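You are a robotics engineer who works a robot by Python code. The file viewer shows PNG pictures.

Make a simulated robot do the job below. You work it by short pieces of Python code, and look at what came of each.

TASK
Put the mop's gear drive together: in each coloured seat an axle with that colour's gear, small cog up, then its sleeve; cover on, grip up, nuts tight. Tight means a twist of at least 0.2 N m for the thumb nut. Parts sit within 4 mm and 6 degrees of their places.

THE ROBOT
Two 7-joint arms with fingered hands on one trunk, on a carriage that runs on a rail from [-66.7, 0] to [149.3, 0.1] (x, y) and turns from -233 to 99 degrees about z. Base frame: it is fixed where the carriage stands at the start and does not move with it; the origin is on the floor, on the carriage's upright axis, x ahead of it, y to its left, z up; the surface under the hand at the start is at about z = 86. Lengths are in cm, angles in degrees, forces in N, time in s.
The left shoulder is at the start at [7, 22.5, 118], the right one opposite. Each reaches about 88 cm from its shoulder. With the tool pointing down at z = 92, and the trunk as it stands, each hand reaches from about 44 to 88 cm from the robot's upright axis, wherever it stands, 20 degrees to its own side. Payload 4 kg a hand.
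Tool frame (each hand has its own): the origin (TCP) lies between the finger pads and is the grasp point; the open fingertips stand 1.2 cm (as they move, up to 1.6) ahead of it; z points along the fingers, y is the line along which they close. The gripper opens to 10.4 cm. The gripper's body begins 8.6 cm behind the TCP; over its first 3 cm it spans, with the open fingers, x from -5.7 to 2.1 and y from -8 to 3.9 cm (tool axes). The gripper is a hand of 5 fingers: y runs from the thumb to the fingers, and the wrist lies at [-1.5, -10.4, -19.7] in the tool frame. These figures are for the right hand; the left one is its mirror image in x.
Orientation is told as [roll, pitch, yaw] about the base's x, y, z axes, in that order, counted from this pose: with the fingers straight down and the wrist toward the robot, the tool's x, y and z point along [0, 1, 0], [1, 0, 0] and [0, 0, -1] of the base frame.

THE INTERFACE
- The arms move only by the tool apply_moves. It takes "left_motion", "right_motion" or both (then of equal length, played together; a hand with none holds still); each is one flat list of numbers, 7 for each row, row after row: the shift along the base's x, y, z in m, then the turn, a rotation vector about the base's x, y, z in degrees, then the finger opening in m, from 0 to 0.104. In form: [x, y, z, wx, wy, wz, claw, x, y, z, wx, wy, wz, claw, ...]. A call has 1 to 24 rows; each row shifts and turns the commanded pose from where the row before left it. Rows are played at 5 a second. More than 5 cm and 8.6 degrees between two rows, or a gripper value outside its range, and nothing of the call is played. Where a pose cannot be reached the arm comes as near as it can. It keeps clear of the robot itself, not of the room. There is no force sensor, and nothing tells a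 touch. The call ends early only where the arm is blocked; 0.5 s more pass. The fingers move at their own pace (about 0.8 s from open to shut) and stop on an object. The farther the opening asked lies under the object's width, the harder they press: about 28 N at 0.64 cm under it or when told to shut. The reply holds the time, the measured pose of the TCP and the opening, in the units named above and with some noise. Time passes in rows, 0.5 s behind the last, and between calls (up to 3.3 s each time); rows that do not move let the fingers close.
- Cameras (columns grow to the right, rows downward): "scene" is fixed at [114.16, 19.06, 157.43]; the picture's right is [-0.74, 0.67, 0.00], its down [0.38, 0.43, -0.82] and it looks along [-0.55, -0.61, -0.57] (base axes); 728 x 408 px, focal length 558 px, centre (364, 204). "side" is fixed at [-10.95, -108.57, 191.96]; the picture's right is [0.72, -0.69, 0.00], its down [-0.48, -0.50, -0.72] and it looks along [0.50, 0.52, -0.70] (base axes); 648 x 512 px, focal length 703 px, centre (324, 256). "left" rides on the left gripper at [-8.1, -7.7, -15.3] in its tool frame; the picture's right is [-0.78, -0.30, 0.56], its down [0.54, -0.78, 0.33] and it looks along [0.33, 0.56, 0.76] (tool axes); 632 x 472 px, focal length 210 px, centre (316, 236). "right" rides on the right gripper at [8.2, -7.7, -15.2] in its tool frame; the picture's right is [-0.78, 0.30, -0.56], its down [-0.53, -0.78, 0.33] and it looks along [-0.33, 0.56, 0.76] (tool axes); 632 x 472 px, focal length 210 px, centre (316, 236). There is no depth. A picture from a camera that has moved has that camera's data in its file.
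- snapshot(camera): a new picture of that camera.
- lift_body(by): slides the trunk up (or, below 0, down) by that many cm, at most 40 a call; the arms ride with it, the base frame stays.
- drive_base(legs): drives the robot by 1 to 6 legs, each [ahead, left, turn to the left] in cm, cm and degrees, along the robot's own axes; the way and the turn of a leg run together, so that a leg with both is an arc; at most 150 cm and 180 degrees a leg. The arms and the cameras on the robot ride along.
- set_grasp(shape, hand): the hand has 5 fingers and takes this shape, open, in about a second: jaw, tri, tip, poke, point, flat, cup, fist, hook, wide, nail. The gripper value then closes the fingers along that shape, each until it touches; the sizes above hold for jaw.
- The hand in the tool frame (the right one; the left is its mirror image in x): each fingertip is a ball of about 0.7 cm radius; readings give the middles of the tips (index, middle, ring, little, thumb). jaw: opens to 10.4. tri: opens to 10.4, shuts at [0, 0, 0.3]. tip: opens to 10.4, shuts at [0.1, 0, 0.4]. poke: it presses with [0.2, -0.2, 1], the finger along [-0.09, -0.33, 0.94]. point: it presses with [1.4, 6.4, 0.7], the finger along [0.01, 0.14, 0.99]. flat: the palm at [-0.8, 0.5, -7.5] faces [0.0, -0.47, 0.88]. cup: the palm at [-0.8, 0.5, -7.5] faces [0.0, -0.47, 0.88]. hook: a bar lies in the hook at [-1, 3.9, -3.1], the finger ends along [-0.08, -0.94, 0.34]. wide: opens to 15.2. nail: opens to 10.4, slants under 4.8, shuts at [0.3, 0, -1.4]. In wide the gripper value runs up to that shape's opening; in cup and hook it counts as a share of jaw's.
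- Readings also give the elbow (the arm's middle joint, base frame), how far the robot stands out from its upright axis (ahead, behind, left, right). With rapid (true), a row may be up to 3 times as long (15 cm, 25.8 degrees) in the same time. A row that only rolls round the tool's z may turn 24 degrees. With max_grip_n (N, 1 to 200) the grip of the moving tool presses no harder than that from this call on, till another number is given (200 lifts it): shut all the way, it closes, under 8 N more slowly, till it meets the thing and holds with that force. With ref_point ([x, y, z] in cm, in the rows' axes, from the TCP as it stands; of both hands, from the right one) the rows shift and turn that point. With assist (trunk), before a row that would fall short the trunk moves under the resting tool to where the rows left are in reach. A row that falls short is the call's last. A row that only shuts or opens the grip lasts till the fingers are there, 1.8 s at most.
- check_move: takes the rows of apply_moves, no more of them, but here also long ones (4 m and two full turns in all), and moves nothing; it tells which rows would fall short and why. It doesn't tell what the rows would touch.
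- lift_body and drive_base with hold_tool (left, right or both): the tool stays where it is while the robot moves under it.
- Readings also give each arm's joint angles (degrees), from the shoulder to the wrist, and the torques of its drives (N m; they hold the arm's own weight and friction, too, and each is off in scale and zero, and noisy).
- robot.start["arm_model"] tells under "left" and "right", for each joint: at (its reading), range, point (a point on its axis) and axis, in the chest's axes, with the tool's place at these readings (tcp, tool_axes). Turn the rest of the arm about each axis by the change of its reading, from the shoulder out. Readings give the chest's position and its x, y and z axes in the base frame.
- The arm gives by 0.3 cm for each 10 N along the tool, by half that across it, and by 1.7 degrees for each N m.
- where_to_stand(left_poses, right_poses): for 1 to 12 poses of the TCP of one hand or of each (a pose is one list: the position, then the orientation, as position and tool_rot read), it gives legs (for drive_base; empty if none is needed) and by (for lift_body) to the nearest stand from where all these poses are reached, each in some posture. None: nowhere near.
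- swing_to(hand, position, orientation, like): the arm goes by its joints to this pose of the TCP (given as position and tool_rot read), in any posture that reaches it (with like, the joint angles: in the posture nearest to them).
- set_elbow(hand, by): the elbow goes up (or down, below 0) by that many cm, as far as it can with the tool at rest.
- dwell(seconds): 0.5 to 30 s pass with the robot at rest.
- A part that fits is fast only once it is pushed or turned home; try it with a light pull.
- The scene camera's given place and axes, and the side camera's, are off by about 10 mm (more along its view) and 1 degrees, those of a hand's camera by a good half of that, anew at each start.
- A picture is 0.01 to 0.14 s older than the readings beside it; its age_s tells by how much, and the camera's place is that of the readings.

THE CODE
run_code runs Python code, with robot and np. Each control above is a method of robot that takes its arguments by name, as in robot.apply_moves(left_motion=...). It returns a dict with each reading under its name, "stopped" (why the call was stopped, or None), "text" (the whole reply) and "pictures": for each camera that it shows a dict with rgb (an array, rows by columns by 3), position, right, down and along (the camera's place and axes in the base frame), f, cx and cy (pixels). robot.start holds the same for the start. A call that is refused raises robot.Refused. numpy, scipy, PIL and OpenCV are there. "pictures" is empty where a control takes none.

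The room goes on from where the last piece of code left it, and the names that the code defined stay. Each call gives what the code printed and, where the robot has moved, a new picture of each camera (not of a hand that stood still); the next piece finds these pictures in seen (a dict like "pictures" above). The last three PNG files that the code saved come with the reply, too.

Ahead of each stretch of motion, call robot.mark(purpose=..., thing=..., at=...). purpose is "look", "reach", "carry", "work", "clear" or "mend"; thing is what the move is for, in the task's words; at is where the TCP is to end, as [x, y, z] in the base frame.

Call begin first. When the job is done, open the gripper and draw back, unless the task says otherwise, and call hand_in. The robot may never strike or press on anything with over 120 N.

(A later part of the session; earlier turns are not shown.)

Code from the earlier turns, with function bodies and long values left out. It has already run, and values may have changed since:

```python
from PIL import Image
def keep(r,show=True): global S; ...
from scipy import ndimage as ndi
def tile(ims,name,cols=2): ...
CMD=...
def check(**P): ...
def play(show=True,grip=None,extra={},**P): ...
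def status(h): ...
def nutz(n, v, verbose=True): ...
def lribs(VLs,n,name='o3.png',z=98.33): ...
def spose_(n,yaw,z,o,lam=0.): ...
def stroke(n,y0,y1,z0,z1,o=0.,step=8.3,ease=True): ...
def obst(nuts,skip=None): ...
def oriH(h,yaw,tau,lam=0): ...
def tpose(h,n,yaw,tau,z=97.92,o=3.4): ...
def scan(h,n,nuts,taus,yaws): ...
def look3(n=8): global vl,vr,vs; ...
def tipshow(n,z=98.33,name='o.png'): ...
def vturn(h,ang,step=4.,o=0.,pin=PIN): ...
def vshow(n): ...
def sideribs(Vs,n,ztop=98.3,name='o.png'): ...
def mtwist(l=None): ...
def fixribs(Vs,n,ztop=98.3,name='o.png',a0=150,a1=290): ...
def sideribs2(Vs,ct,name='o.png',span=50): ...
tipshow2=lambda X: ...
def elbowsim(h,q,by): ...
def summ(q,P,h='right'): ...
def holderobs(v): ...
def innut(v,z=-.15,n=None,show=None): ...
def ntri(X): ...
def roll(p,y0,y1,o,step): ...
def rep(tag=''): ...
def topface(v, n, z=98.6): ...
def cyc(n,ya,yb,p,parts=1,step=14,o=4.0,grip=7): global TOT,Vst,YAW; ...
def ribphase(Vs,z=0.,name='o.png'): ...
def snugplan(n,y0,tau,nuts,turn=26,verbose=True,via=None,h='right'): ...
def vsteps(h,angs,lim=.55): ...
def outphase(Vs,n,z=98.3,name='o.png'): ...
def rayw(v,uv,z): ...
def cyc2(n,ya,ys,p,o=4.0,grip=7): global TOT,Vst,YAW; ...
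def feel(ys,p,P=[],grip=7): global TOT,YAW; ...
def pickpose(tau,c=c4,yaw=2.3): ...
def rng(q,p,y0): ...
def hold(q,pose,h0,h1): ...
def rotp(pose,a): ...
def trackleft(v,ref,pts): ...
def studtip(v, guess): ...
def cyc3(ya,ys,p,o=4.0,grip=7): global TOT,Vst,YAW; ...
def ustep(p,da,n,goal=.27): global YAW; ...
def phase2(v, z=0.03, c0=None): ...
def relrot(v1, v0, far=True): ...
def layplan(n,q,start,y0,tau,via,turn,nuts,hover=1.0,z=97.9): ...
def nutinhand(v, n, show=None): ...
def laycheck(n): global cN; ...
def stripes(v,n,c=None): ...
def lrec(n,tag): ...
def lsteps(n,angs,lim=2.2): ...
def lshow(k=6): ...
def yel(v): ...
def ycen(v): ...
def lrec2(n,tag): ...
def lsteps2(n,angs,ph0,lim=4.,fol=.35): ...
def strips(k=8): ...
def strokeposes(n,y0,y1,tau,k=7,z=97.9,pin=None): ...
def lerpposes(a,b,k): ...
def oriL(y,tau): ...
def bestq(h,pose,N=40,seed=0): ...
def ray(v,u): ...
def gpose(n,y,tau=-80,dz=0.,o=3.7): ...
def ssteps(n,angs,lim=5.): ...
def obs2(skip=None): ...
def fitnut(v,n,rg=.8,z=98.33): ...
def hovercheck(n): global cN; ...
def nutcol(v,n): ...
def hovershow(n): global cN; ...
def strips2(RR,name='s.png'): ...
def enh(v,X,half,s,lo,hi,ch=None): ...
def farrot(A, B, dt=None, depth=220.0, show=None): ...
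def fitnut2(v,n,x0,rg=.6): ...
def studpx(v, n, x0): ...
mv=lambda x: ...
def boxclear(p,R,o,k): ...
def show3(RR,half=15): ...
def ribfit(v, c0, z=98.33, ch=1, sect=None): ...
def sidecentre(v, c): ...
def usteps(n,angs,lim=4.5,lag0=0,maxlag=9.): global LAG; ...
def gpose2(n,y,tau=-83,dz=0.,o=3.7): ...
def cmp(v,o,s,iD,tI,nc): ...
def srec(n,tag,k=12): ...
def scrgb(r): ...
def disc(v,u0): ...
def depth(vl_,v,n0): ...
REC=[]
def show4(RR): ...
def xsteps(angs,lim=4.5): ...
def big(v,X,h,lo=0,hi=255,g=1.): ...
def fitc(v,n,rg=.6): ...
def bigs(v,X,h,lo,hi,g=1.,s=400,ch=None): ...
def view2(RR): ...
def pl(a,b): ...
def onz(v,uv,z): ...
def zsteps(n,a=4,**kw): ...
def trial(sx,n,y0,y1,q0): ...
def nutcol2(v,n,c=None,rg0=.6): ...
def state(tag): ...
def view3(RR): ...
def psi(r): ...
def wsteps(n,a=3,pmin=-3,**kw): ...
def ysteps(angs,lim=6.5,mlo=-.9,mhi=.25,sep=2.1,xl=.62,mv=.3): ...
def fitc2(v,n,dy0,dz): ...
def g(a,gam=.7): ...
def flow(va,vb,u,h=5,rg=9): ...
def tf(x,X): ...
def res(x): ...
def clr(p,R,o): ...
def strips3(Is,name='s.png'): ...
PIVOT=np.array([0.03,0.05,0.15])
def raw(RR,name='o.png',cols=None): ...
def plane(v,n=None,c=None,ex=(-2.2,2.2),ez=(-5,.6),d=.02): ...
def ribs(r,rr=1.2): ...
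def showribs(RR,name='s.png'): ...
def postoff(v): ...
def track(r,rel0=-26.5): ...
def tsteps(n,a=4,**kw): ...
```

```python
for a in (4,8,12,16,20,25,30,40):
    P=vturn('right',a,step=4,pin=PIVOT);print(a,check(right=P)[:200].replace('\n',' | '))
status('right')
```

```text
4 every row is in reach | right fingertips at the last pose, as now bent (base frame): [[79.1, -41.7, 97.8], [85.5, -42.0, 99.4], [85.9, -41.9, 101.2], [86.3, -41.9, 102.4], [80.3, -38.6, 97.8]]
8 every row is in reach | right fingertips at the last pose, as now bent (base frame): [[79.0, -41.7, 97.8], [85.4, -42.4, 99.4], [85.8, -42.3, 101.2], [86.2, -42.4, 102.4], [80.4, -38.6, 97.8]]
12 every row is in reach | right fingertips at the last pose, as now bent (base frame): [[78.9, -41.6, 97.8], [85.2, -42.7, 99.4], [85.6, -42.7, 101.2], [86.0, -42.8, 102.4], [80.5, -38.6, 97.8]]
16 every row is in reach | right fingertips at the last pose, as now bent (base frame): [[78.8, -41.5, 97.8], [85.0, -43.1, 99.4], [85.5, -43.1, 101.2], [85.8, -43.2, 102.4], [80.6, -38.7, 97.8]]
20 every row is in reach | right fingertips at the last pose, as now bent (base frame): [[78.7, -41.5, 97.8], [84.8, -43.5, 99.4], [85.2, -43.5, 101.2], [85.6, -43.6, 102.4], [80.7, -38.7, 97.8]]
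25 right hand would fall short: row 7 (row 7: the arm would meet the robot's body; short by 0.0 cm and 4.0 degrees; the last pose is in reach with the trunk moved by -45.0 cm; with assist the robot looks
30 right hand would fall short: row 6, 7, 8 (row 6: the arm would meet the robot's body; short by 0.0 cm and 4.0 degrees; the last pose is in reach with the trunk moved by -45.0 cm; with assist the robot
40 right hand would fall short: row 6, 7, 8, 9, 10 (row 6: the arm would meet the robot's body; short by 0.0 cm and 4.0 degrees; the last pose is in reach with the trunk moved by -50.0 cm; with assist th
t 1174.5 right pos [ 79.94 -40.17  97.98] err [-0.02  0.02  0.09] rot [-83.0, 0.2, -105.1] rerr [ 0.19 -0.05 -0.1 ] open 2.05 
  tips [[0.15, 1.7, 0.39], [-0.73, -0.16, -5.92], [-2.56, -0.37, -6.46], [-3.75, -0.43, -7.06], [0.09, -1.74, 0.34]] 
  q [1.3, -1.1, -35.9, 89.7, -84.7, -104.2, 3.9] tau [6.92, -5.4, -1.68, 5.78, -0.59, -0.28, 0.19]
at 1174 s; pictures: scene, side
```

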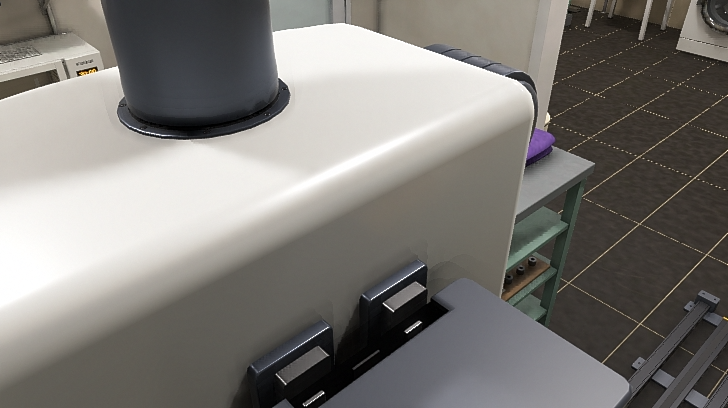

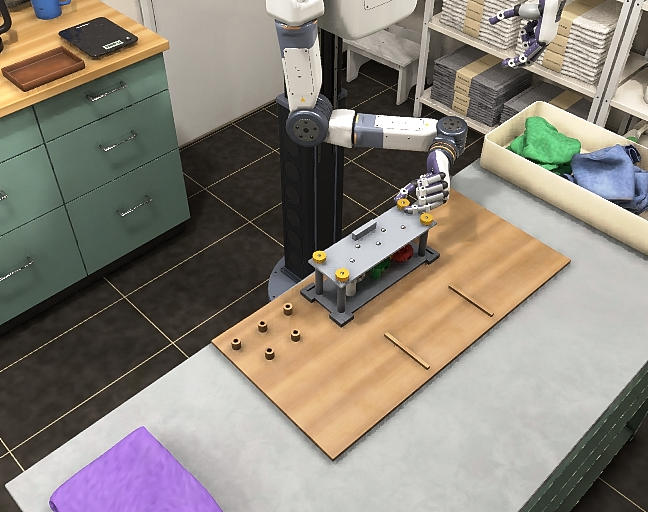

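```python
def postoff(v,exp=.08):
    I,xs,zs,e1,h=plane(v,ex=(-1.4,1.4),ez=(-4.8,-2.6),d=.01);o=[]
    for sgn in(-1,1):
        es=[]
        for blk in np.array_split(np.arange(len(zs)),6):
            g_=np.sqrt((np.gradient(ndi.gaussian_filter1d(I[blk].mean(0),3,axis=0),axis=0)**2).sum(1));m=np.abs(xs-exp-.72*sgn)<.2;k=np.argmax(np.where(m,g_,-9));es.append(xs[k])
        o.append(np.median(es))
    w=o[1]-o[0]
    return (o[0]+o[1])/2,w,e1
showribs(REC[-14:],'s0.png')
p,R,_=CMD['right']
P=[(p,R,3.3)]+[(a,b,3.3) for a,b,_ in vturn('right',-45,step=7.6,pin=PIVOT)]
print(check(right=P)[:30],P[-1][0])
robot.mark(purpose='reach',thing='thumb nut',at=[float(x) for x in P[-1][0]])
play(right=P,show=False);state('open');raw(REC[-2:]+[REC[78]]);showribs([REC[78],REC[-2],REC[-1]])
```

```text
yaw -60 a0 52.6 off 0.14 w 1.59 z0 -0.14 creases [-1.9, 22.1, 42.6, 61.1, 82.6, 106.1] rel hand [np.float64(-54.5), np.float64(-30.5), np.float64(-10.0), np.float64(8.5), np.float64(30.0), np.float64(53.5)]
yaw -62 a0 50.7 off 0.10 w 1.60 z0 -0.09 creases [-2.3, 22.2, 42.2, 61.7, 82.2, 109.7] rel hand [np.float64(-53.0), np.float64(-28.5), np.float64(-8.5), np.float64(11.0), np.float64(31.5), np.float64(59.0)]
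yaw -62 a0 50.9 off 0.03 w 1.60 z0 -0.09 creases [-5.6, 19.9, 58.9, 80.4, 104.9] rel hand [np.float64(-56.5), np.float64(-31.0), np.float64(8.0), np.float64(29.5), np.float64(54.0)]
yaw -65 a0 47.6 off 0.08 w 1.61 z0 -0.12 creases [-10.9, 17.1, 56.1, 77.1, 100.6] rel hand [np.float64(-58.5), np.float64(-30.5), np.float64(8.5), np.float64(29.5), np.float64(53.0)]
yaw -69 a0 43.7 off 0.17 w 1.65 z0 -0.11 creases [-10.8, 12.2, 41.2, 72.7, 96.2] rel hand [np.float64(-54.5), np.float64(-31.5), np.float64(-2.5), np.float64(29.0), np.float64(52.5)]
yaw -73 a0 40.0 off -0.01 w 1.51 z0 0.00 creases [-5.0, 13.0, 39.5, 53.5, 73.5, 95.5] rel hand [np.float64(-45.0), np.float64(-27.0), np.float64(-0.5), np.float64(13.5), np.float64(33.5), np.float64(55.5)]
yaw -77 a0 35.9 off 0.00 w 1.68 z0 -0.08 creases [-21.1, -1.1, 12.4, 38.9, 55.4, 75.4] rel hand [np.float64(-57.0), np.float64(-37.0), np.float64(-23.5), np.float64(3.0), np.float64(19.5), np.float64(39.5)]
yaw -81 a0 32.0 off 0.04 w 1.60 z0 0.06 creases [-28.5, -7.0, 7.0, 31.0, 50.5, 69.0, 90.5] rel hand [np.float64(-60.5), np.float64(-39.0), np.float64(-25.0), np.float64(-1.0), np.float64(18.5), np.float64(37.0), np.float64(58.5)]
yaw -85 a0 28.1 off 0.06 w 1.60 z0 0.04 creases [-30.4, -9.4, 3.1, 28.1, 49.6, 69.1] rel hand [np.float64(-58.5), np.float64(-37.5), np.float64(-25.0), np.float64(0.0), np.float64(21.5), np.float64(41.0)]
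yaw -89 a0 24.0 off 0.14 w 1.71 z0 0.03 creases [-15.5, -2.5, 21.5, 45.5, 61.5, 82.5] rel hand [np.float64(-39.5), np.float64(-26.5), np.float64(-2.5), np.float64(21.5), np.float64(37.5), np.float64(58.5)]
yaw -93 a0 20.3 off 0.03 w 1.73 z0 0.00 creases [-28.2, 1.3, 25.3, 51.3, 69.8] rel hand [np.float64(-48.5), np.float64(-19.0), np.float64(5.0), np.float64(31.0), np.float64(49.5)]
yaw -97 a0 15.9 off 0.09 w 1.48 z0 -0.20 creases [-34.1, -10.1, 14.9, 41.4, 56.9, 75.4] rel hand [np.float64(-50.0), np.float64(-26.0), np.float64(-1.0), np.float64(25.5), np.float64(41.0), np.float64(59.5)]
yaw -101 a0 11.9 off 0.08 w 1.53 z0 0.20 creases [-38.6, -24.6, -13.6, 0.4, 12.9, 38.9, 55.4] rel hand [np.float64(-50.5), np.float64(-36.5), np.float64(-25.5), np.float64(-11.5), np.float64(1.0), np.float64(27.0), np.float64(43.5)]
yaw -105 a0 7.8 off 0.01 w 1.57 z0 0.08 creases [-38.7, -16.2, 8.8, 32.8, 53.3, 68.3] rel hand [np.float64(-46.5), np.float64(-24.0), np.float64(1.0), np.float64(25.0), np.float64(45.5), np.float64(60.5)]
every row is in reach
right fi [ 79.9  -40.09  97.89]
open yaw -60 rib 17.9 (0.047) err [0.05 0.04 0.08] [[0.11, 2.46, 0.44], [0.06, -2.35, 0.29]] side [ 0.4  0.  -0. ] M -0.00
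    nut top [-0.43  0.05  0.31] by readings [-0.43  0.23  0.23] drive moved [ 0.02 -0.02]
yaw -60 a0 52.6 off 0.14 w 1.59 z0 -0.14 creases [-1.9, 22.1, 42.6, 61.1, 82.6, 106.1] rel hand [np.float64(-54.5), np.float64(-30.5), np.float64(-10.0), np.float64(8.5), np.float64(30.0), np.float64(53.5)]
yaw -105 a0 7.8 off 0.01 w 1.57 z0 0.08 creases [-38.7, -16.2, 8.8, 32.8, 53.3, 68.3] rel hand [np.float64(-46.5), np.float64(-24.0), np.float64(1.0), np.float64(25.0), np.float64(45.5), np.float64(60.5)]
yaw -60 a0 52.8 off 0.17 w 1.61 z0 0.07 creases [-0.2, 24.3, 43.8, 63.8, 85.8, 111.8] rel hand [np.float64(-53.0), np.float64(-28.5), np.float64(-9.0), np.float64(11.0), np.float64(33.0), np.float64(59.0)]
at 1177 s; pictures: scene, right, side, s0.png, o.png, s.png
```

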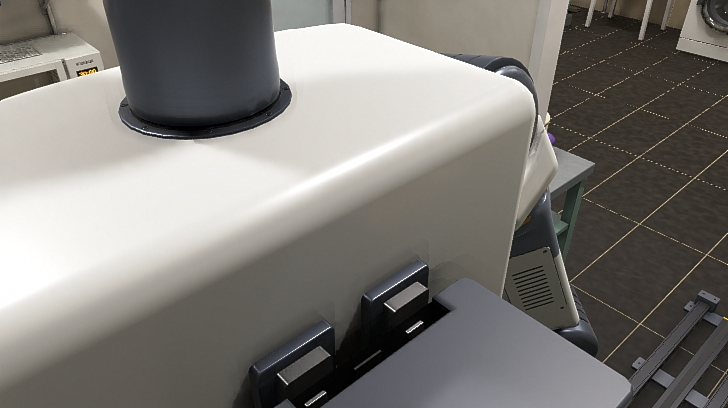

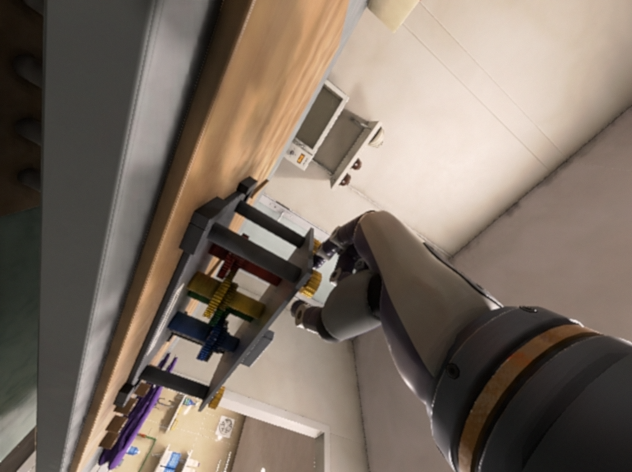

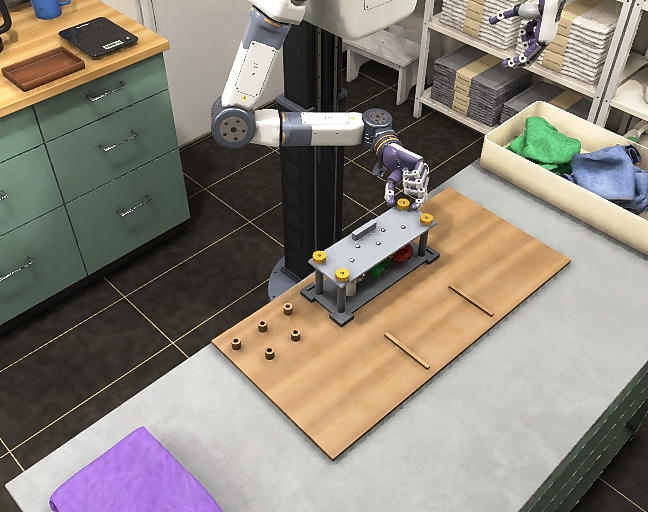

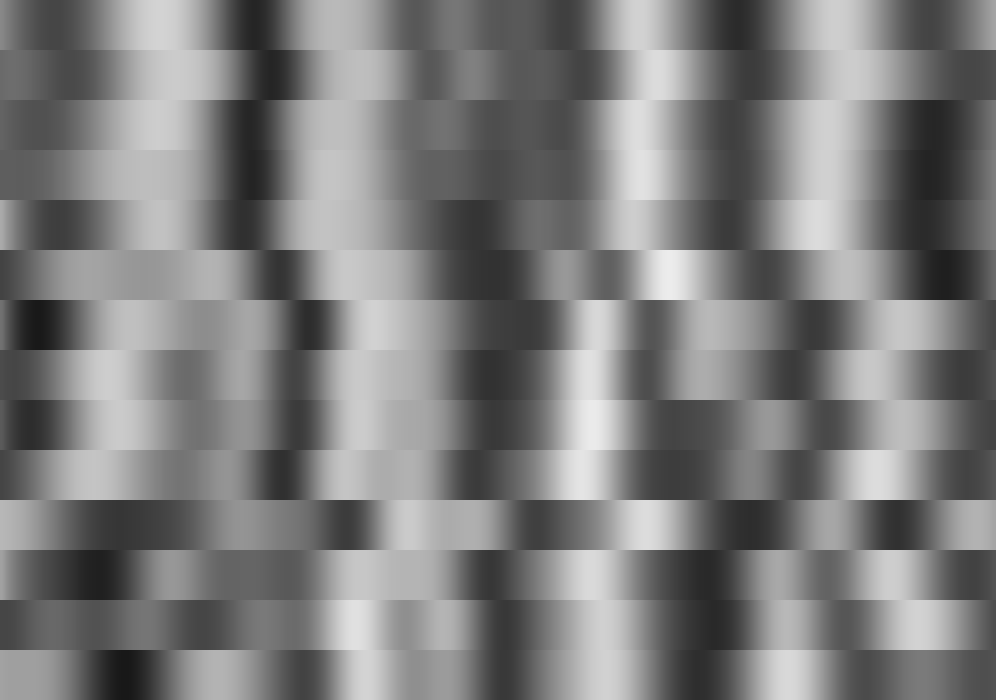

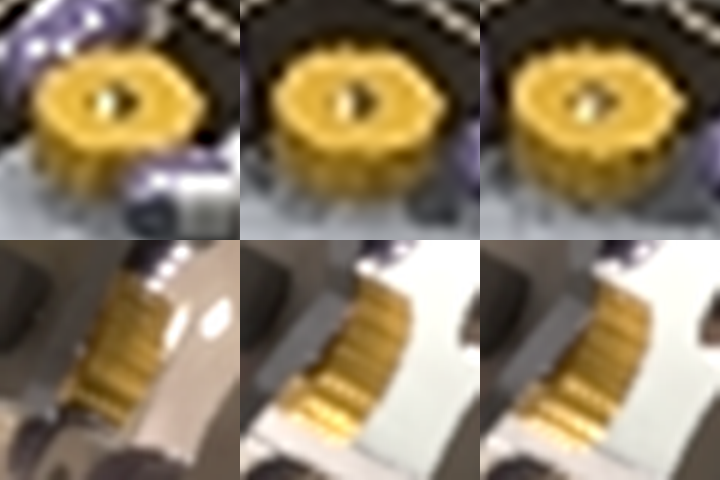

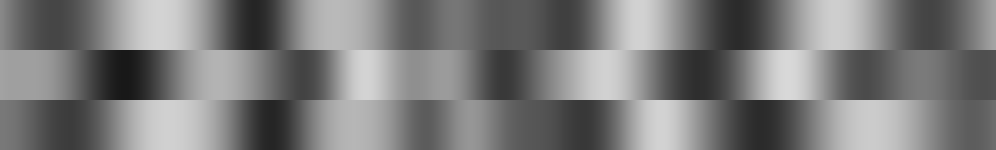

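```python
p,R,_=CMD['right'];pn=p+R@np.array([0.0,.13,.1])
robot.mark(purpose='work',thing='thumb nut',at=[float(x) for x in pn])
play(right=[(pn,R,0.)]*2,grip=6,show=False);state('6N');print('open',S['right_opening'])
T=np.array(S['right_fingertips'])[[0,4]]
if abs(T[0,1]+T[1,1])<.3 and abs(REC[-1]['M'])<.3:
    play(right=[(pn,R,0.)]*2,grip=15,show=False);state('15N');print('open',S['right_opening'])
raw(REC[-3:]);showribs(REC[-3:])
```

```text
6N yaw -60 rib 10.9 (0.043) err [ 0.03 -0.12 -0.07] [[0.1, 1.64, 0.4], [-0.02, -2.0, 0.31]] side [-0.  -0.1  0.1] M 0.04
    nut top [-0.41 -0.04  0.21] by readings [-0.5   0.01  0.14] drive moved [ 0.02 -0.02]
open 1.98
yaw -105 a0 7.8 off 0.01 w 1.57 z0 0.08 creases [-38.7, -16.2, 8.8, 32.8, 53.3, 68.3] rel hand [np.float64(-46.5), np.float64(-24.0), np.float64(1.0), np.float64(25.0), np.float64(45.5), np.float64(60.5)]
yaw -60 a0 52.8 off 0.17 w 1.61 z0 0.07 creases [-0.2, 24.3, 43.8, 63.8, 85.8, 111.8] rel hand [np.float64(-53.0), np.float64(-28.5), np.float64(-9.0), np.float64(11.0), np.float64(33.0), np.float64(59.0)]
yaw -60 a0 52.2 off 0.18 w 1.62 z0 -0.01 creases [-1.3, 23.2, 43.7, 63.2, 84.2] rel hand [np.float64(-53.5), np.float64(-29.0), np.float64(-8.5), np.float64(11.0), np.float64(32.0)]
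at 1178 s; pictures: scene, right, side, o.png, s.png
```

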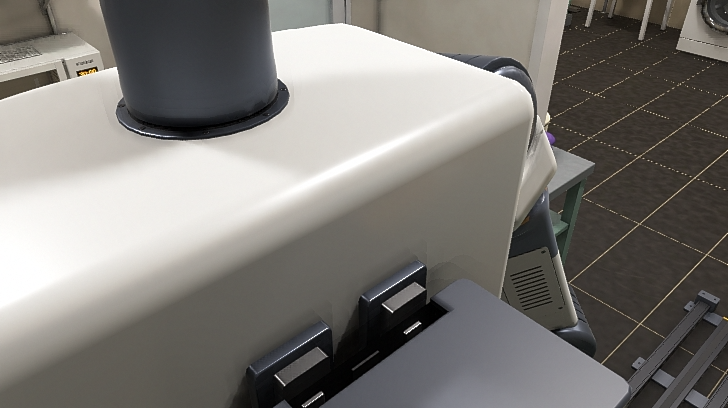

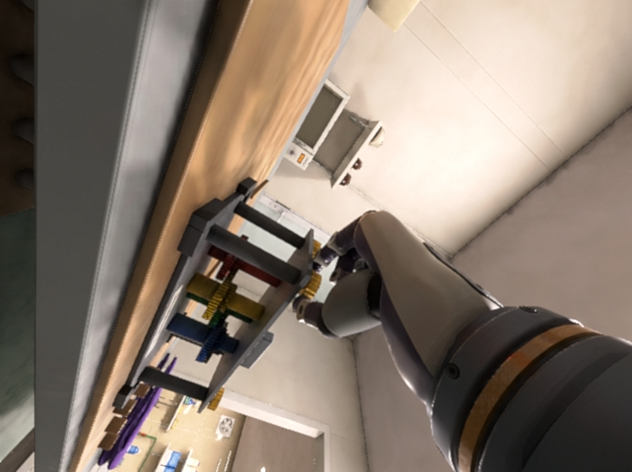

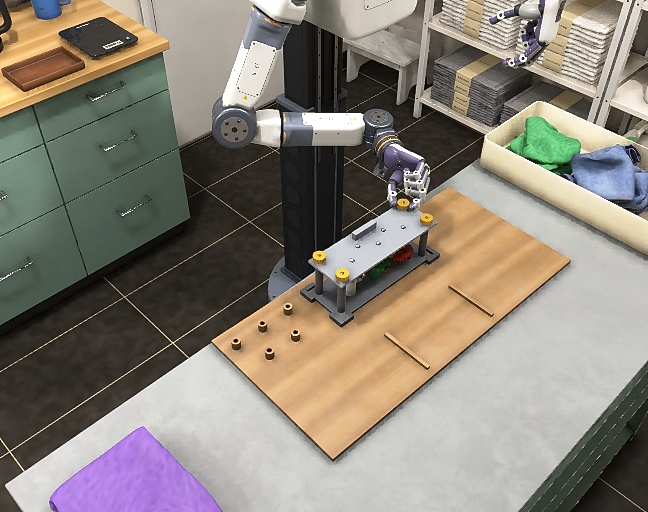

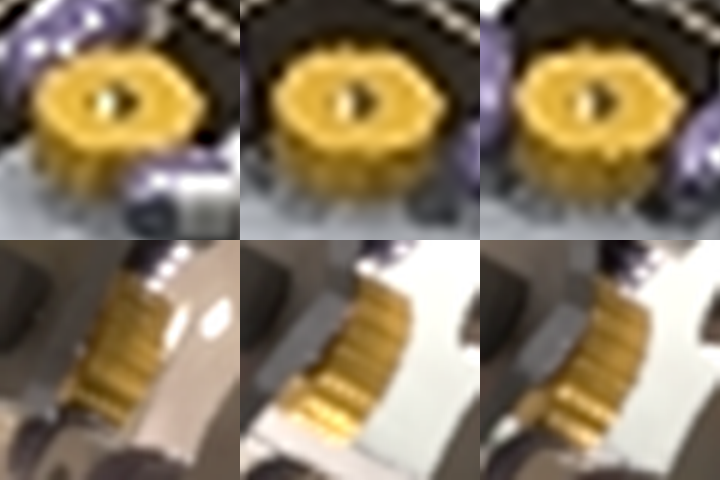

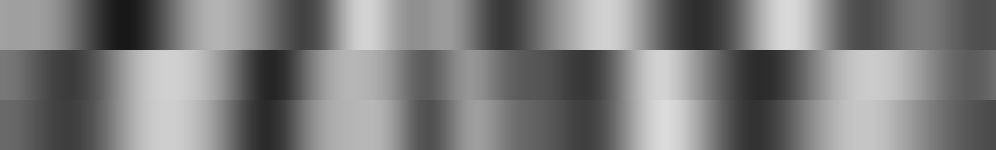

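```python
p,R,_=CMD['right']
play(right=[(p,R,0.)]*2,grip=15,show=False);state('15N');print('open',S['right_opening'])
T=np.array(S['right_fingertips'])[[0,4]]
if T[0,1]-T[1,1]>2.5 and abs(REC[-1]['M'])<.4: tsteps(1,a=3,mlo=-.5,mhi=1.0,sep=2.3)
raw(REC[-4:]);showribs(REC[-4:])
```

```text
15N yaw -60 rib 17.7 (0.056) err [-0.02 -0.1  -0.03] [[0.04, 1.71, 0.43], [0.11, -1.76, 0.4]] side [ 0.7 -0.1 -0. ] M -0.00
    nut top [-0.4  -0.11  0.22] by readings [-0.46  0.05  0.11] drive moved [ 0.02 -0.02]
open 1.82
turn yaw -63 rib 5.8 (0.020) err [ 0.01 -0.14 -0.02] [[0.11, 1.54, 0.38], [0.11, -1.89, 0.32]] side [ 0.5  0.4 -0.2] M -0.11
    nut top [-0.31  0.02  0.08] by readings [-0.46 -0.07  0.03] drive moved [ 0.02 -0.02]
    open 1.82
yaw -60 a0 52.8 off 0.17 w 1.61 z0 0.07 creases [-0.2, 24.3, 43.8, 63.8, 85.8, 111.8] rel hand [np.float64(-53.0), np.float64(-28.5), np.float64(-9.0), np.float64(11.0), np.float64(33.0), np.float64(59.0)]
yaw -60 a0 52.2 off 0.18 w 1.62 z0 -0.01 creases [-1.3, 23.2, 43.7, 63.2, 84.2] rel hand [np.float64(-53.5), np.float64(-29.0), np.float64(-8.5), np.float64(11.0), np.float64(32.0)]
yaw -60 a0 52.3 off 0.17 w 1.61 z0 0.01 creases [0.3, 24.3, 43.3, 63.8, 85.3, 110.8] rel hand [np.float64(-52.0), np.float64(-28.0), np.float64(-9.0), np.float64(11.5), np.float64(33.0), np.float64(58.5)]
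yaw -63 a0 49.1 off 0.13 w 1.62 z0 -0.06 creases [1.6, 24.6, 44.1, 63.6, 84.1, 106.1] rel hand [np.float64(-47.5), np.float64(-24.5), np.float64(-5.0), np.float64(14.5), np.float64(35.0), np.float64(57.0)]
at 1180 s; pictures: scene, right, side, o.png, s.png
```

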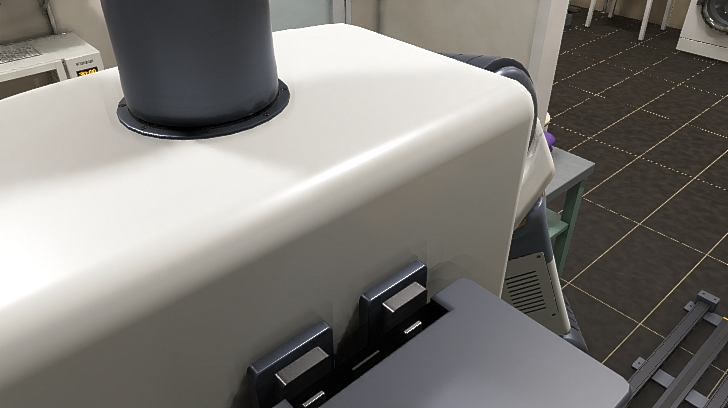

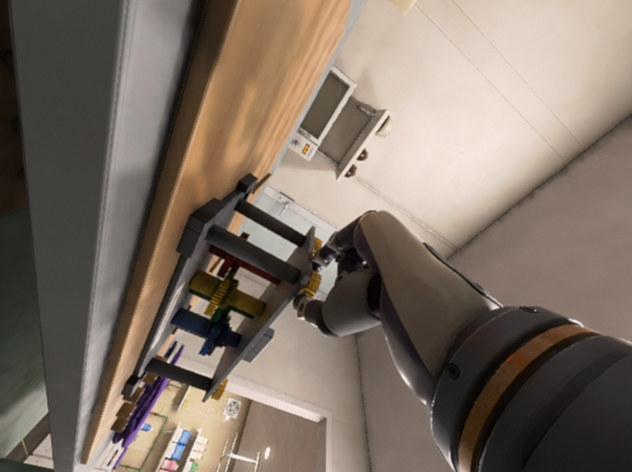

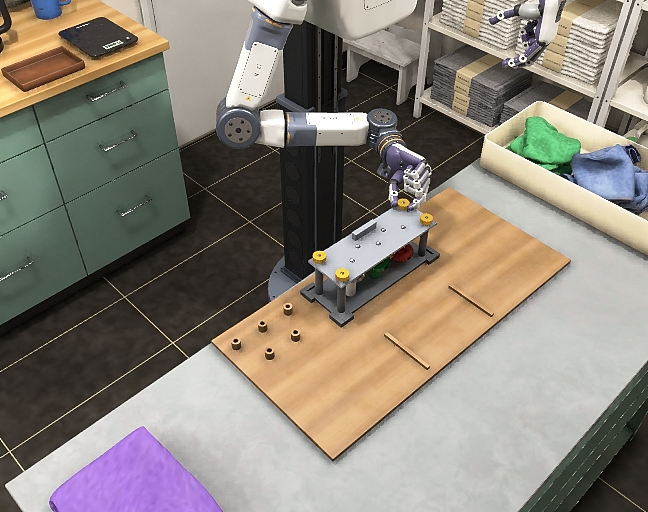

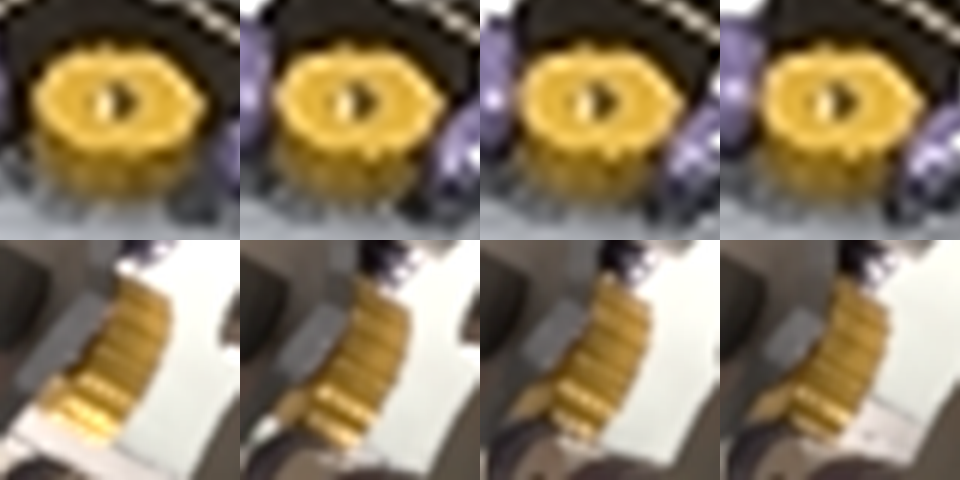

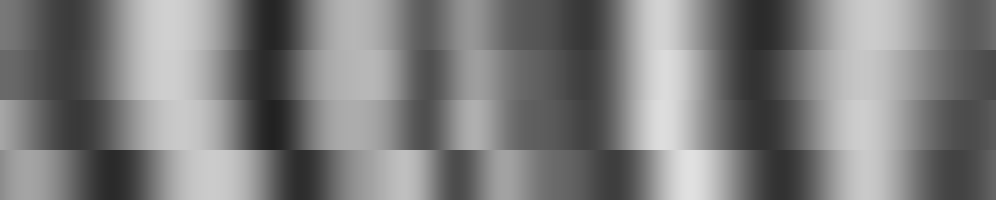

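```python
tsteps(1,a=3,mlo=-.45,mhi=1.0,sep=2.3)
raw(REC[-4:]);showribs(REC[-4:])
```

```text
turn yaw -66 rib 18.1 (0.024) err [-0.   -0.14 -0.04] [[0.11, 1.54, 0.38], [-0.07, -1.89, 0.41]] side [ 1.1 -0.6  0.2] M 0.13
    nut top [-0.37 -0.21  0.11] by readings [-0.46 -0.02 -0.03] drive moved [ 0.02 -0.02]
    open 1.78
yaw -60 a0 52.2 off 0.18 w 1.62 z0 -0.01 creases [-1.3, 23.2, 43.7, 63.2, 84.2] rel hand [np.float64(-53.5), np.float64(-29.0), np.float64(-8.5), np.float64(11.0), np.float64(32.0)]
yaw -60 a0 52.3 off 0.17 w 1.61 z0 0.01 creases [0.3, 24.3, 43.3, 63.8, 85.3, 110.8] rel hand [np.float64(-52.0), np.float64(-28.0), np.float64(-9.0), np.float64(11.5), np.float64(33.0), np.float64(58.5)]
yaw -63 a0 49.1 off 0.13 w 1.62 z0 -0.06 creases [1.6, 24.6, 44.1, 63.6, 84.1, 106.1] rel hand [np.float64(-47.5), np.float64(-24.5), np.float64(-5.0), np.float64(14.5), np.float64(35.0), np.float64(57.0)]
yaw -66 a0 46.2 off 0.20 w 1.59 z0 -0.04 creases [1.2, 24.7, 44.2, 64.2, 84.2, 98.7] rel hand [np.float64(-45.0), np.float64(-21.5), np.float64(-2.0), np.float64(18.0), np.float64(38.0), np.float64(52.5)]
at 1180 s; pictures: scene, side, o.png, s.png
```

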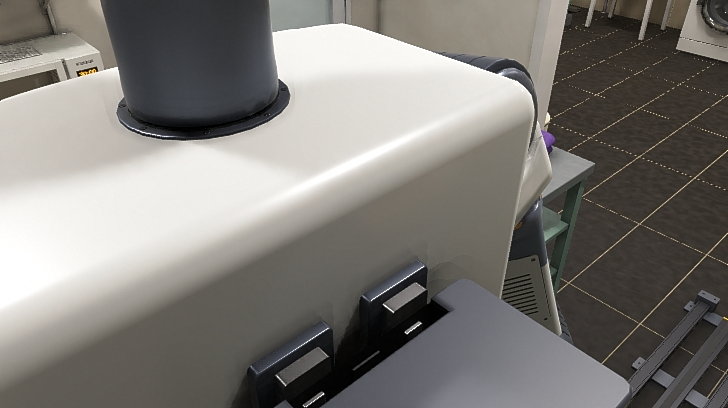

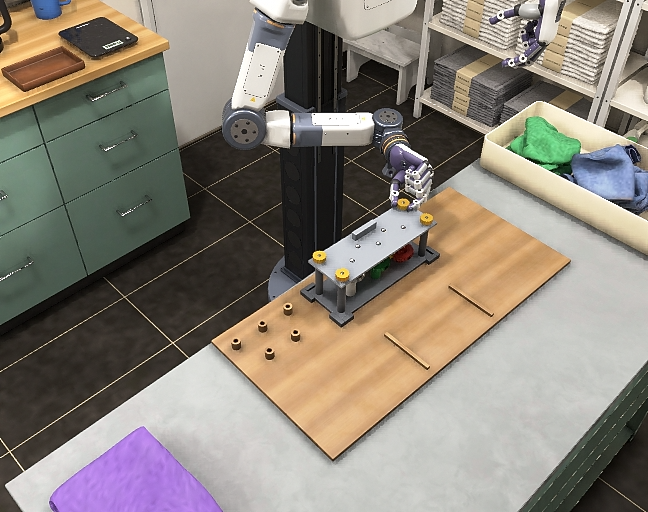

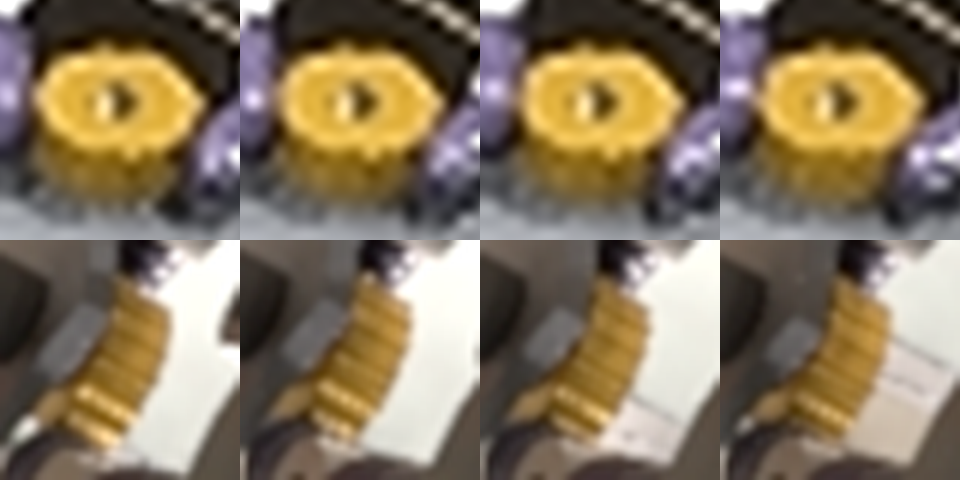

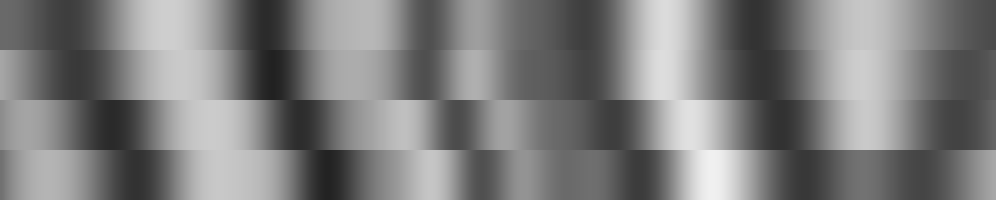

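```python
def tstep(a,dt=(0,0,0)):
    P=vturn('right',a,step=2.1,pin=PIVOT);n=len(P);P=[(p+R@np.array(dt,float)*(k+1)/n,R,o) for k,(p,R,o) in enumerate(P)]
    assert check(right=P).startswith('every row')
    play(right=P,show=False);state('turn');print('    open',S['right_opening'])
tstep(3,(0,-.05,-.1))
raw(REC[-4:]);showribs(REC[-4:])
```

```text
turn yaw -69 rib 20.3 (0.025) err [-0.06 -0.18 -0.06] [[0.11, 1.54, 0.38], [-0.06, -1.78, 0.28]] side [ 1.2 -1.4  0.6] M 0.33
    nut top [-0.43 -0.17  0.19] by readings [-0.42 -0.05  0.14] drive moved [ 0.04 -0.02]
    open 1.76
yaw -60 a0 52.3 off 0.17 w 1.61 z0 0.01 creases [0.3, 24.3, 43.3, 63.8, 85.3, 110.8] rel hand [np.float64(-52.0), np.float64(-28.0), np.float64(-9.0), np.float64(11.5), np.float64(33.0), np.float64(58.5)]
yaw -63 a0 49.1 off 0.13 w 1.62 z0 -0.06 creases [1.6, 24.6, 44.1, 63.6, 84.1, 106.1] rel hand [np.float64(-47.5), np.float64(-24.5), np.float64(-5.0), np.float64(14.5), np.float64(35.0), np.float64(57.0)]
yaw -66 a0 46.2 off 0.20 w 1.59 z0 -0.04 creases [1.2, 24.7, 44.2, 64.2, 84.2, 98.7] rel hand [np.float64(-45.0), np.float64(-21.5), np.float64(-2.0), np.float64(18.0), np.float64(38.0), np.float64(52.5)]
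yaw -69 a0 43.4 off 0.15 w 1.69 z0 0.08 creases [-4.6, 19.4, 39.9, 59.9, 79.4, 92.9] rel hand [np.float64(-48.0), np.float64(-24.0), np.float64(-3.5), np.float64(16.5), np.float64(36.0), np.float64(49.5)]
at 1181 s; pictures: scene, side, o.png, s.png
```

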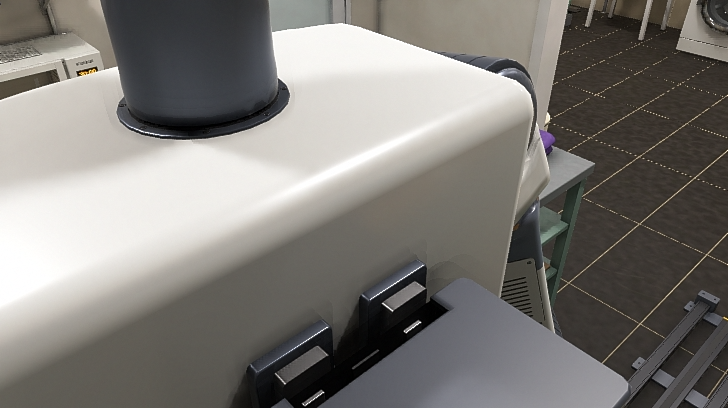

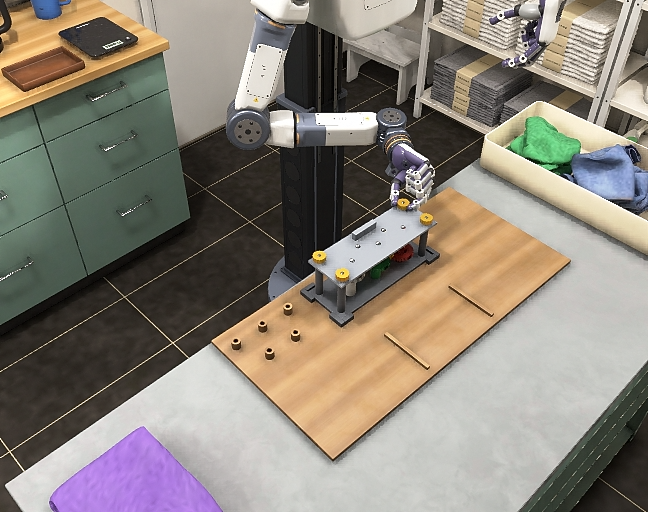

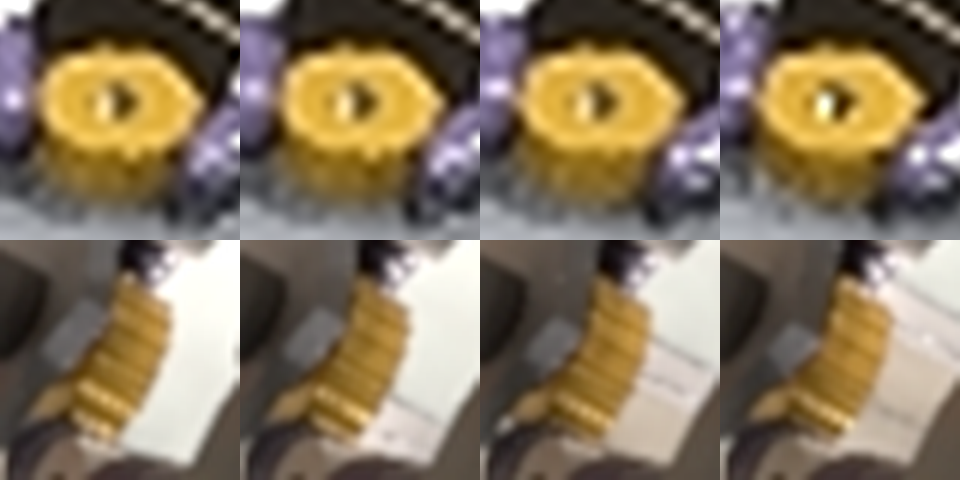

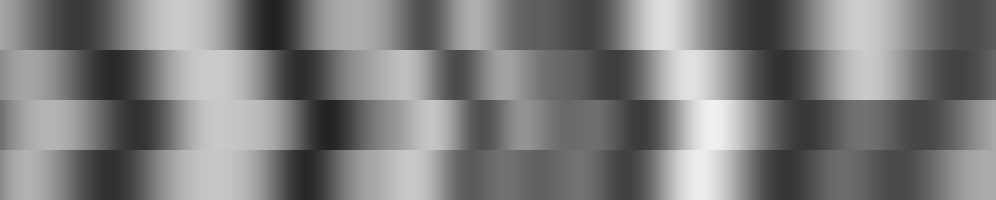

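```python
tsteps(3,a=3.5,mlo=-.4,mhi=.9,sep=2.6)
raw(REC[-4:]);showribs(REC[-5:])
```

```text
turn yaw -73 rib 22.3 (0.011) err [-0.06 -0.16 -0.06] [[0.11, 1.54, 0.38], [-0.06, -1.78, 0.28]] side [ 1.  -1.4  0.6] M 0.33
    nut top [-0.42 -0.18  0.19] by readings [-0.57 -0.11  0.07] drive moved [ 0.04 -0.02]
    open 1.75
turn yaw -76 rib 7.0 (0.022) err [-0.08 -0.13 -0.11] [[-0.04, 1.62, 0.33], [-0.06, -1.78, 0.28]] side [ 0.5 -1.6  0.8] M 0.39
    nut top [-0.49  0.14  0.17] by readings [-0.54  0.05  0.18] drive moved [ 0.04 -0.02]
    open 1.78
turn yaw -80 rib 22.4 (0.016) err [-0.08 -0.11 -0.11] [[-0.04, 1.62, 0.33], [-0.06, -1.78, 0.28]] side [ 0.7 -1.6  0.8] M 0.39
    nut top [-0.42 -0.14  0.12] by readings [-0.43  0.03  0.04] drive moved [ 0.04 -0.02]
    open 1.78
yaw -66 a0 46.2 off 0.20 w 1.59 z0 -0.04 creases [1.2, 24.7, 44.2, 64.2, 84.2, 98.7] rel hand [np.float64(-45.0), np.float64(-21.5), np.float64(-2.0), np.float64(18.0), np.float64(38.0), np.float64(52.5)]
yaw -69 a0 43.4 off 0.15 w 1.69 z0 0.08 creases [-4.6, 19.4, 39.9, 59.9, 79.4, 92.9] rel hand [np.float64(-48.0), np.float64(-24.0), np.float64(-3.5), np.float64(16.5), np.float64(36.0), np.float64(49.5)]
yaw -73 a0 40.0 off 0.04 w 1.51 z0 -0.15 creases [-2.0, 21.0, 49.0, 60.5, 80.5, 92.5] rel hand [np.float64(-42.0), np.float64(-19.0), np.float64(9.0), np.float64(20.5), np.float64(40.5), np.float64(52.5)]
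yaw -76 a0 36.9 off 0.02 w 1.70 z0 0.02 creases [-16.1, 0.9, 22.4, 50.4, 63.9, 85.9] rel hand [np.float64(-53.0), np.float64(-36.0), np.float64(-14.5), np.float64(13.5), np.float64(27.0), np.float64(49.0)]
yaw -80 a0 33.3 off 0.11 w 1.59 z0 0.07 creases [-21.2, -4.2, 17.3, 44.3, 58.3, 79.3] rel hand [np.float64(-54.5), np.float64(-37.5), np.float64(-16.0), np.float64(11.0), np.float64(25.0), np.float64(46.0)]
at 1183 s; pictures: scene, right, side, o.png, s.png
```

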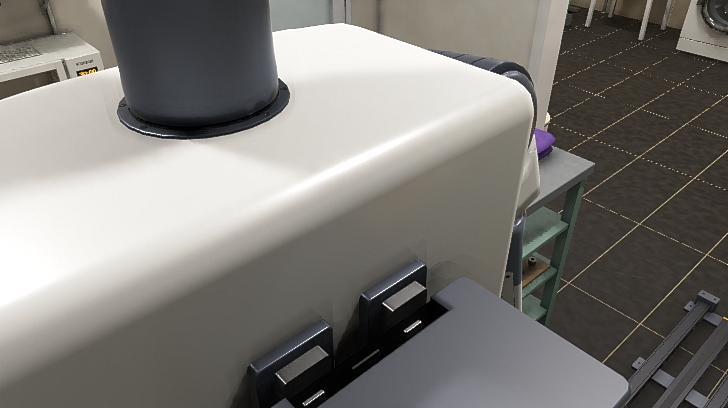

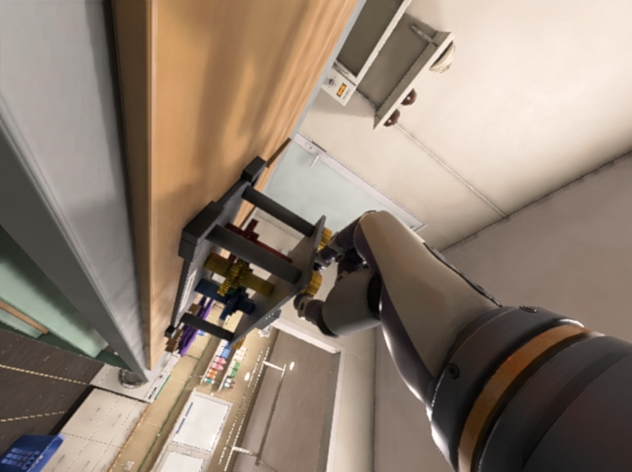

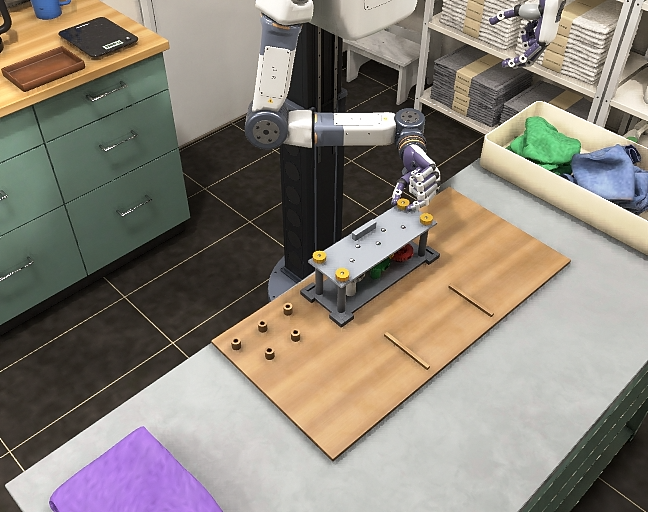

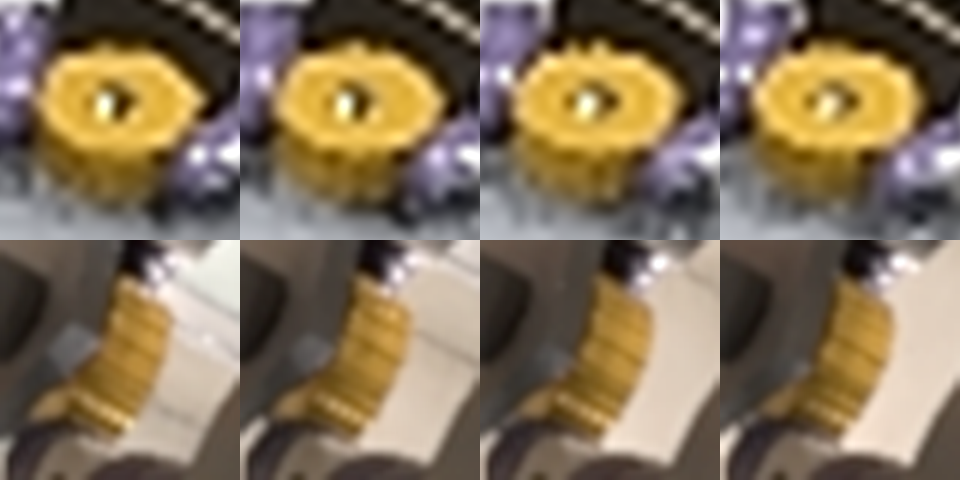

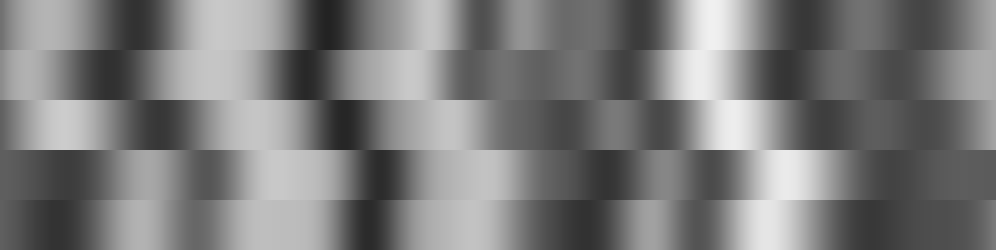

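```python
ims=[]
for r in REC[-10:]:
    I,xs,zs,e1,h=plane(r['v'],ex=(-1.8,1.8),ez=(-4.2,.6));J=I.copy();J[120:]*=2.2;ims.append(Image.fromarray((255*np.clip(J/255*1.25,0,1)**.7).astype(np.uint8)))
tile(ims,'o.png',cols=5)
def postoff(v,exp=.08):
    I,xs,zs,e1,h=plane(v,ex=(-1.4,1.4),ez=(-3.0,-2.1),d=.01);o=[]
    p_=ndi.gaussian_filter1d(I[...,0].mean(0),3);g_=np.gradient(p_)
    for sgn in(-1,1):
        m=np.abs(xs-exp-.72*sgn)<.25;w_=np.clip(np.where(m,g_*sgn,0),0,None)**3;o.append((xs*w_).sum()/w_.sum())
    return (o[0]+o[1])/2,o[1]-o[0],e1
showribs(REC[78:79]+REC[-23:])
```

```text
yaw -60 a0 52.7 off 0.08 w 1.49 z0 -0.15 creases [2.2, 25.2, 44.7, 63.7, 85.2, 110.2] rel hand [np.float64(-50.5), np.float64(-27.5), np.float64(-8.0), np.float64(11.0), np.float64(32.5), np.float64(57.5)]
yaw -60 a0 52.7 off 0.08 w 1.49 z0 -0.15 creases [2.2, 25.2, 44.7, 63.7, 85.2, 110.2] rel hand [np.float64(-50.5), np.float64(-27.5), np.float64(-8.0), np.float64(11.0), np.float64(32.5), np.float64(57.5)]
yaw -62 a0 50.8 off 0.05 w 1.51 z0 -0.08 creases [1.8, 24.8, 44.8, 63.8, 85.3] rel hand [np.float64(-49.0), np.float64(-26.0), np.float64(-6.0), np.float64(13.0), np.float64(34.5)]
yaw -62 a0 51.1 off -0.03 w 1.49 z0 -0.09 creases [-0.9, 23.1, 61.6, 83.6, 109.6] rel hand [np.float64(-52.0), np.float64(-28.0), np.float64(10.5), np.float64(32.5), np.float64(58.5)]
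yaw -65 a0 47.8 off 0.02 w 1.51 z0 -0.11 creases [-5.7, 20.3, 58.8, 80.8, 105.8] rel hand [np.float64(-53.5), np.float64(-27.5), np.float64(11.0), np.float64(33.0), np.float64(58.0)]
yaw -69 a0 43.9 off 0.10 w 1.52 z0 -0.10 creases [-7.1, 15.4, 44.4, 76.4, 101.4] rel hand [np.float64(-51.0), np.float64(-28.5), np.float64(0.5), np.float64(32.5), np.float64(57.5)]
yaw -73 a0 39.9 off -0.01 w 1.51 z0 0.00 creases [-5.6, 12.4, 38.9, 53.4, 72.9, 94.4] rel hand [np.float64(-45.5), np.float64(-27.5), np.float64(-1.0), np.float64(13.5), np.float64(33.0), np.float64(54.5)]
yaw -77 a0 35.7 off 0.08 w 1.52 z0 -0.10 creases [-6.8, 8.2, 35.2, 50.7, 70.2, 92.2] rel hand [np.float64(-42.5), np.float64(-27.5), np.float64(-0.5), np.float64(15.0), np.float64(34.5), np.float64(56.5)]
yaw -81 a0 31.8 off 0.09 w 1.49 z0 0.05 creases [-10.2, 4.3, 28.8, 47.8, 65.8, 86.3] rel hand [np.float64(-42.0), np.float64(-27.5), np.float64(-3.0), np.float64(16.0), np.float64(34.0), np.float64(54.5)]
yaw -85 a0 27.9 off 0.12 w 1.48 z0 0.03 creases [-14.1, -0.1, 24.9, 46.4, 64.9, 84.4] rel hand [np.float64(-42.0), np.float64(-28.0), np.float64(-3.0), np.float64(18.5), np.float64(37.0), np.float64(56.5)]
yaw -89 a0 23.9 off 0.14 w 1.46 z0 0.03 creases [-16.1, -3.1, 21.4, 44.9, 61.4, 82.4] rel hand [np.float64(-40.0), np.float64(-27.0), np.float64(-2.5), np.float64(21.0), np.float64(37.5), np.float64(58.5)]
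yaw -93 a0 19.9 off 0.20 w 1.48 z0 -0.04 creases [-33.1, -7.1, 17.4, 42.9, 58.4, 80.9] rel hand [np.float64(-53.0), np.float64(-27.0), np.float64(-2.5), np.float64(23.0), np.float64(38.5), np.float64(61.0)]
yaw -97 a0 15.9 off 0.11 w 1.49 z0 -0.21 creases [-35.1, -10.6, 14.4, 40.9, 55.9, 73.9] rel hand [np.float64(-51.0), np.float64(-26.5), np.float64(-1.5), np.float64(25.0), np.float64(40.0), np.float64(58.0)]
yaw -101 a0 11.8 off 0.11 w 1.48 z0 0.20 creases [-26.2, -15.2, -1.2, 11.3, 37.3, 53.3] rel hand [np.float64(-38.0), np.float64(-27.0), np.float64(-13.0), np.float64(-0.5), np.float64(25.5), np.float64(41.5)]
yaw -105 a0 7.7 off 0.05 w 1.49 z0 0.06 creases [-41.8, -18.8, 6.7, 30.7, 50.7, 64.2] rel hand [np.float64(-49.5), np.float64(-26.5), np.float64(-1.0), np.float64(23.0), np.float64(43.0), np.float64(56.5)]
yaw -60 a0 52.9 off 0.12 w 1.50 z0 0.08 creases [3.9, 27.4, 46.4, 66.4, 88.4] rel hand [np.float64(-49.0), np.float64(-25.5), np.float64(-6.5), np.float64(13.5), np.float64(35.5)]
yaw -60 a0 52.4 off 0.12 w 1.51 z0 0.00 creases [3.4, 26.4, 46.4, 66.4, 87.9] rel hand [np.float64(-49.0), np.float64(-26.0), np.float64(-6.0), np.float64(14.0), np.float64(35.5)]
yaw -60 a0 52.5 off 0.11 w 1.50 z0 0.01 creases [4.5, 27.0, 46.0, 66.5, 88.5] rel hand [np.float64(-48.0), np.float64(-25.5), np.float64(-6.5), np.float64(14.0), np.float64(36.0)]
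yaw -63 a0 49.2 off 0.08 w 1.51 z0 -0.05 creases [5.2, 27.2, 46.7, 66.2, 87.7] rel hand [np.float64(-44.0), np.float64(-22.0), np.float64(-2.5), np.float64(17.0), np.float64(38.5)]
yaw -66 a0 46.3 off 0.15 w 1.49 z0 -0.04 creases [4.3, 27.3, 46.3, 66.3, 86.8, 102.3] rel hand [np.float64(-42.0), np.float64(-19.0), np.float64(-0.0), np.float64(20.0), np.float64(40.5), np.float64(56.0)]
yaw -69 a0 43.7 off 0.06 w 1.53 z0 0.09 creases [1.7, 24.2, 44.2, 64.2, 84.7, 100.2] rel hand [np.float64(-42.0), np.float64(-19.5), np.float64(0.5), np.float64(20.5), np.float64(41.0), np.float64(56.5)]
yaw -73 a0 40.0 off 0.03 w 1.52 z0 -0.15 creases [-1.5, 21.0, 49.0, 60.5, 81.0, 93.0] rel hand [np.float64(-41.5), np.float64(-19.0), np.float64(9.0), np.float64(20.5), np.float64(41.0), np.float64(53.0)]
yaw -76 a0 36.6 off 0.11 w 1.52 z0 0.03 creases [-24.4, -5.4, 17.6, 46.1, 58.6, 79.6] rel hand [np.float64(-61.0), np.float64(-42.0), np.float64(-19.0), np.float64(9.5), np.float64(22.0), np.float64(43.0)]
yaw -80 a0 33.2 off 0.15 w 1.49 z0 0.07 creases [-25.3, -7.3, 15.2, 42.2, 56.2, 76.7] rel hand [np.float64(-58.5), np.float64(-40.5), np.float64(-18.0), np.float64(9.0), np.float64(23.0), np.float64(43.5)]
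at 1183 s; pictures: o.png, s.png
```

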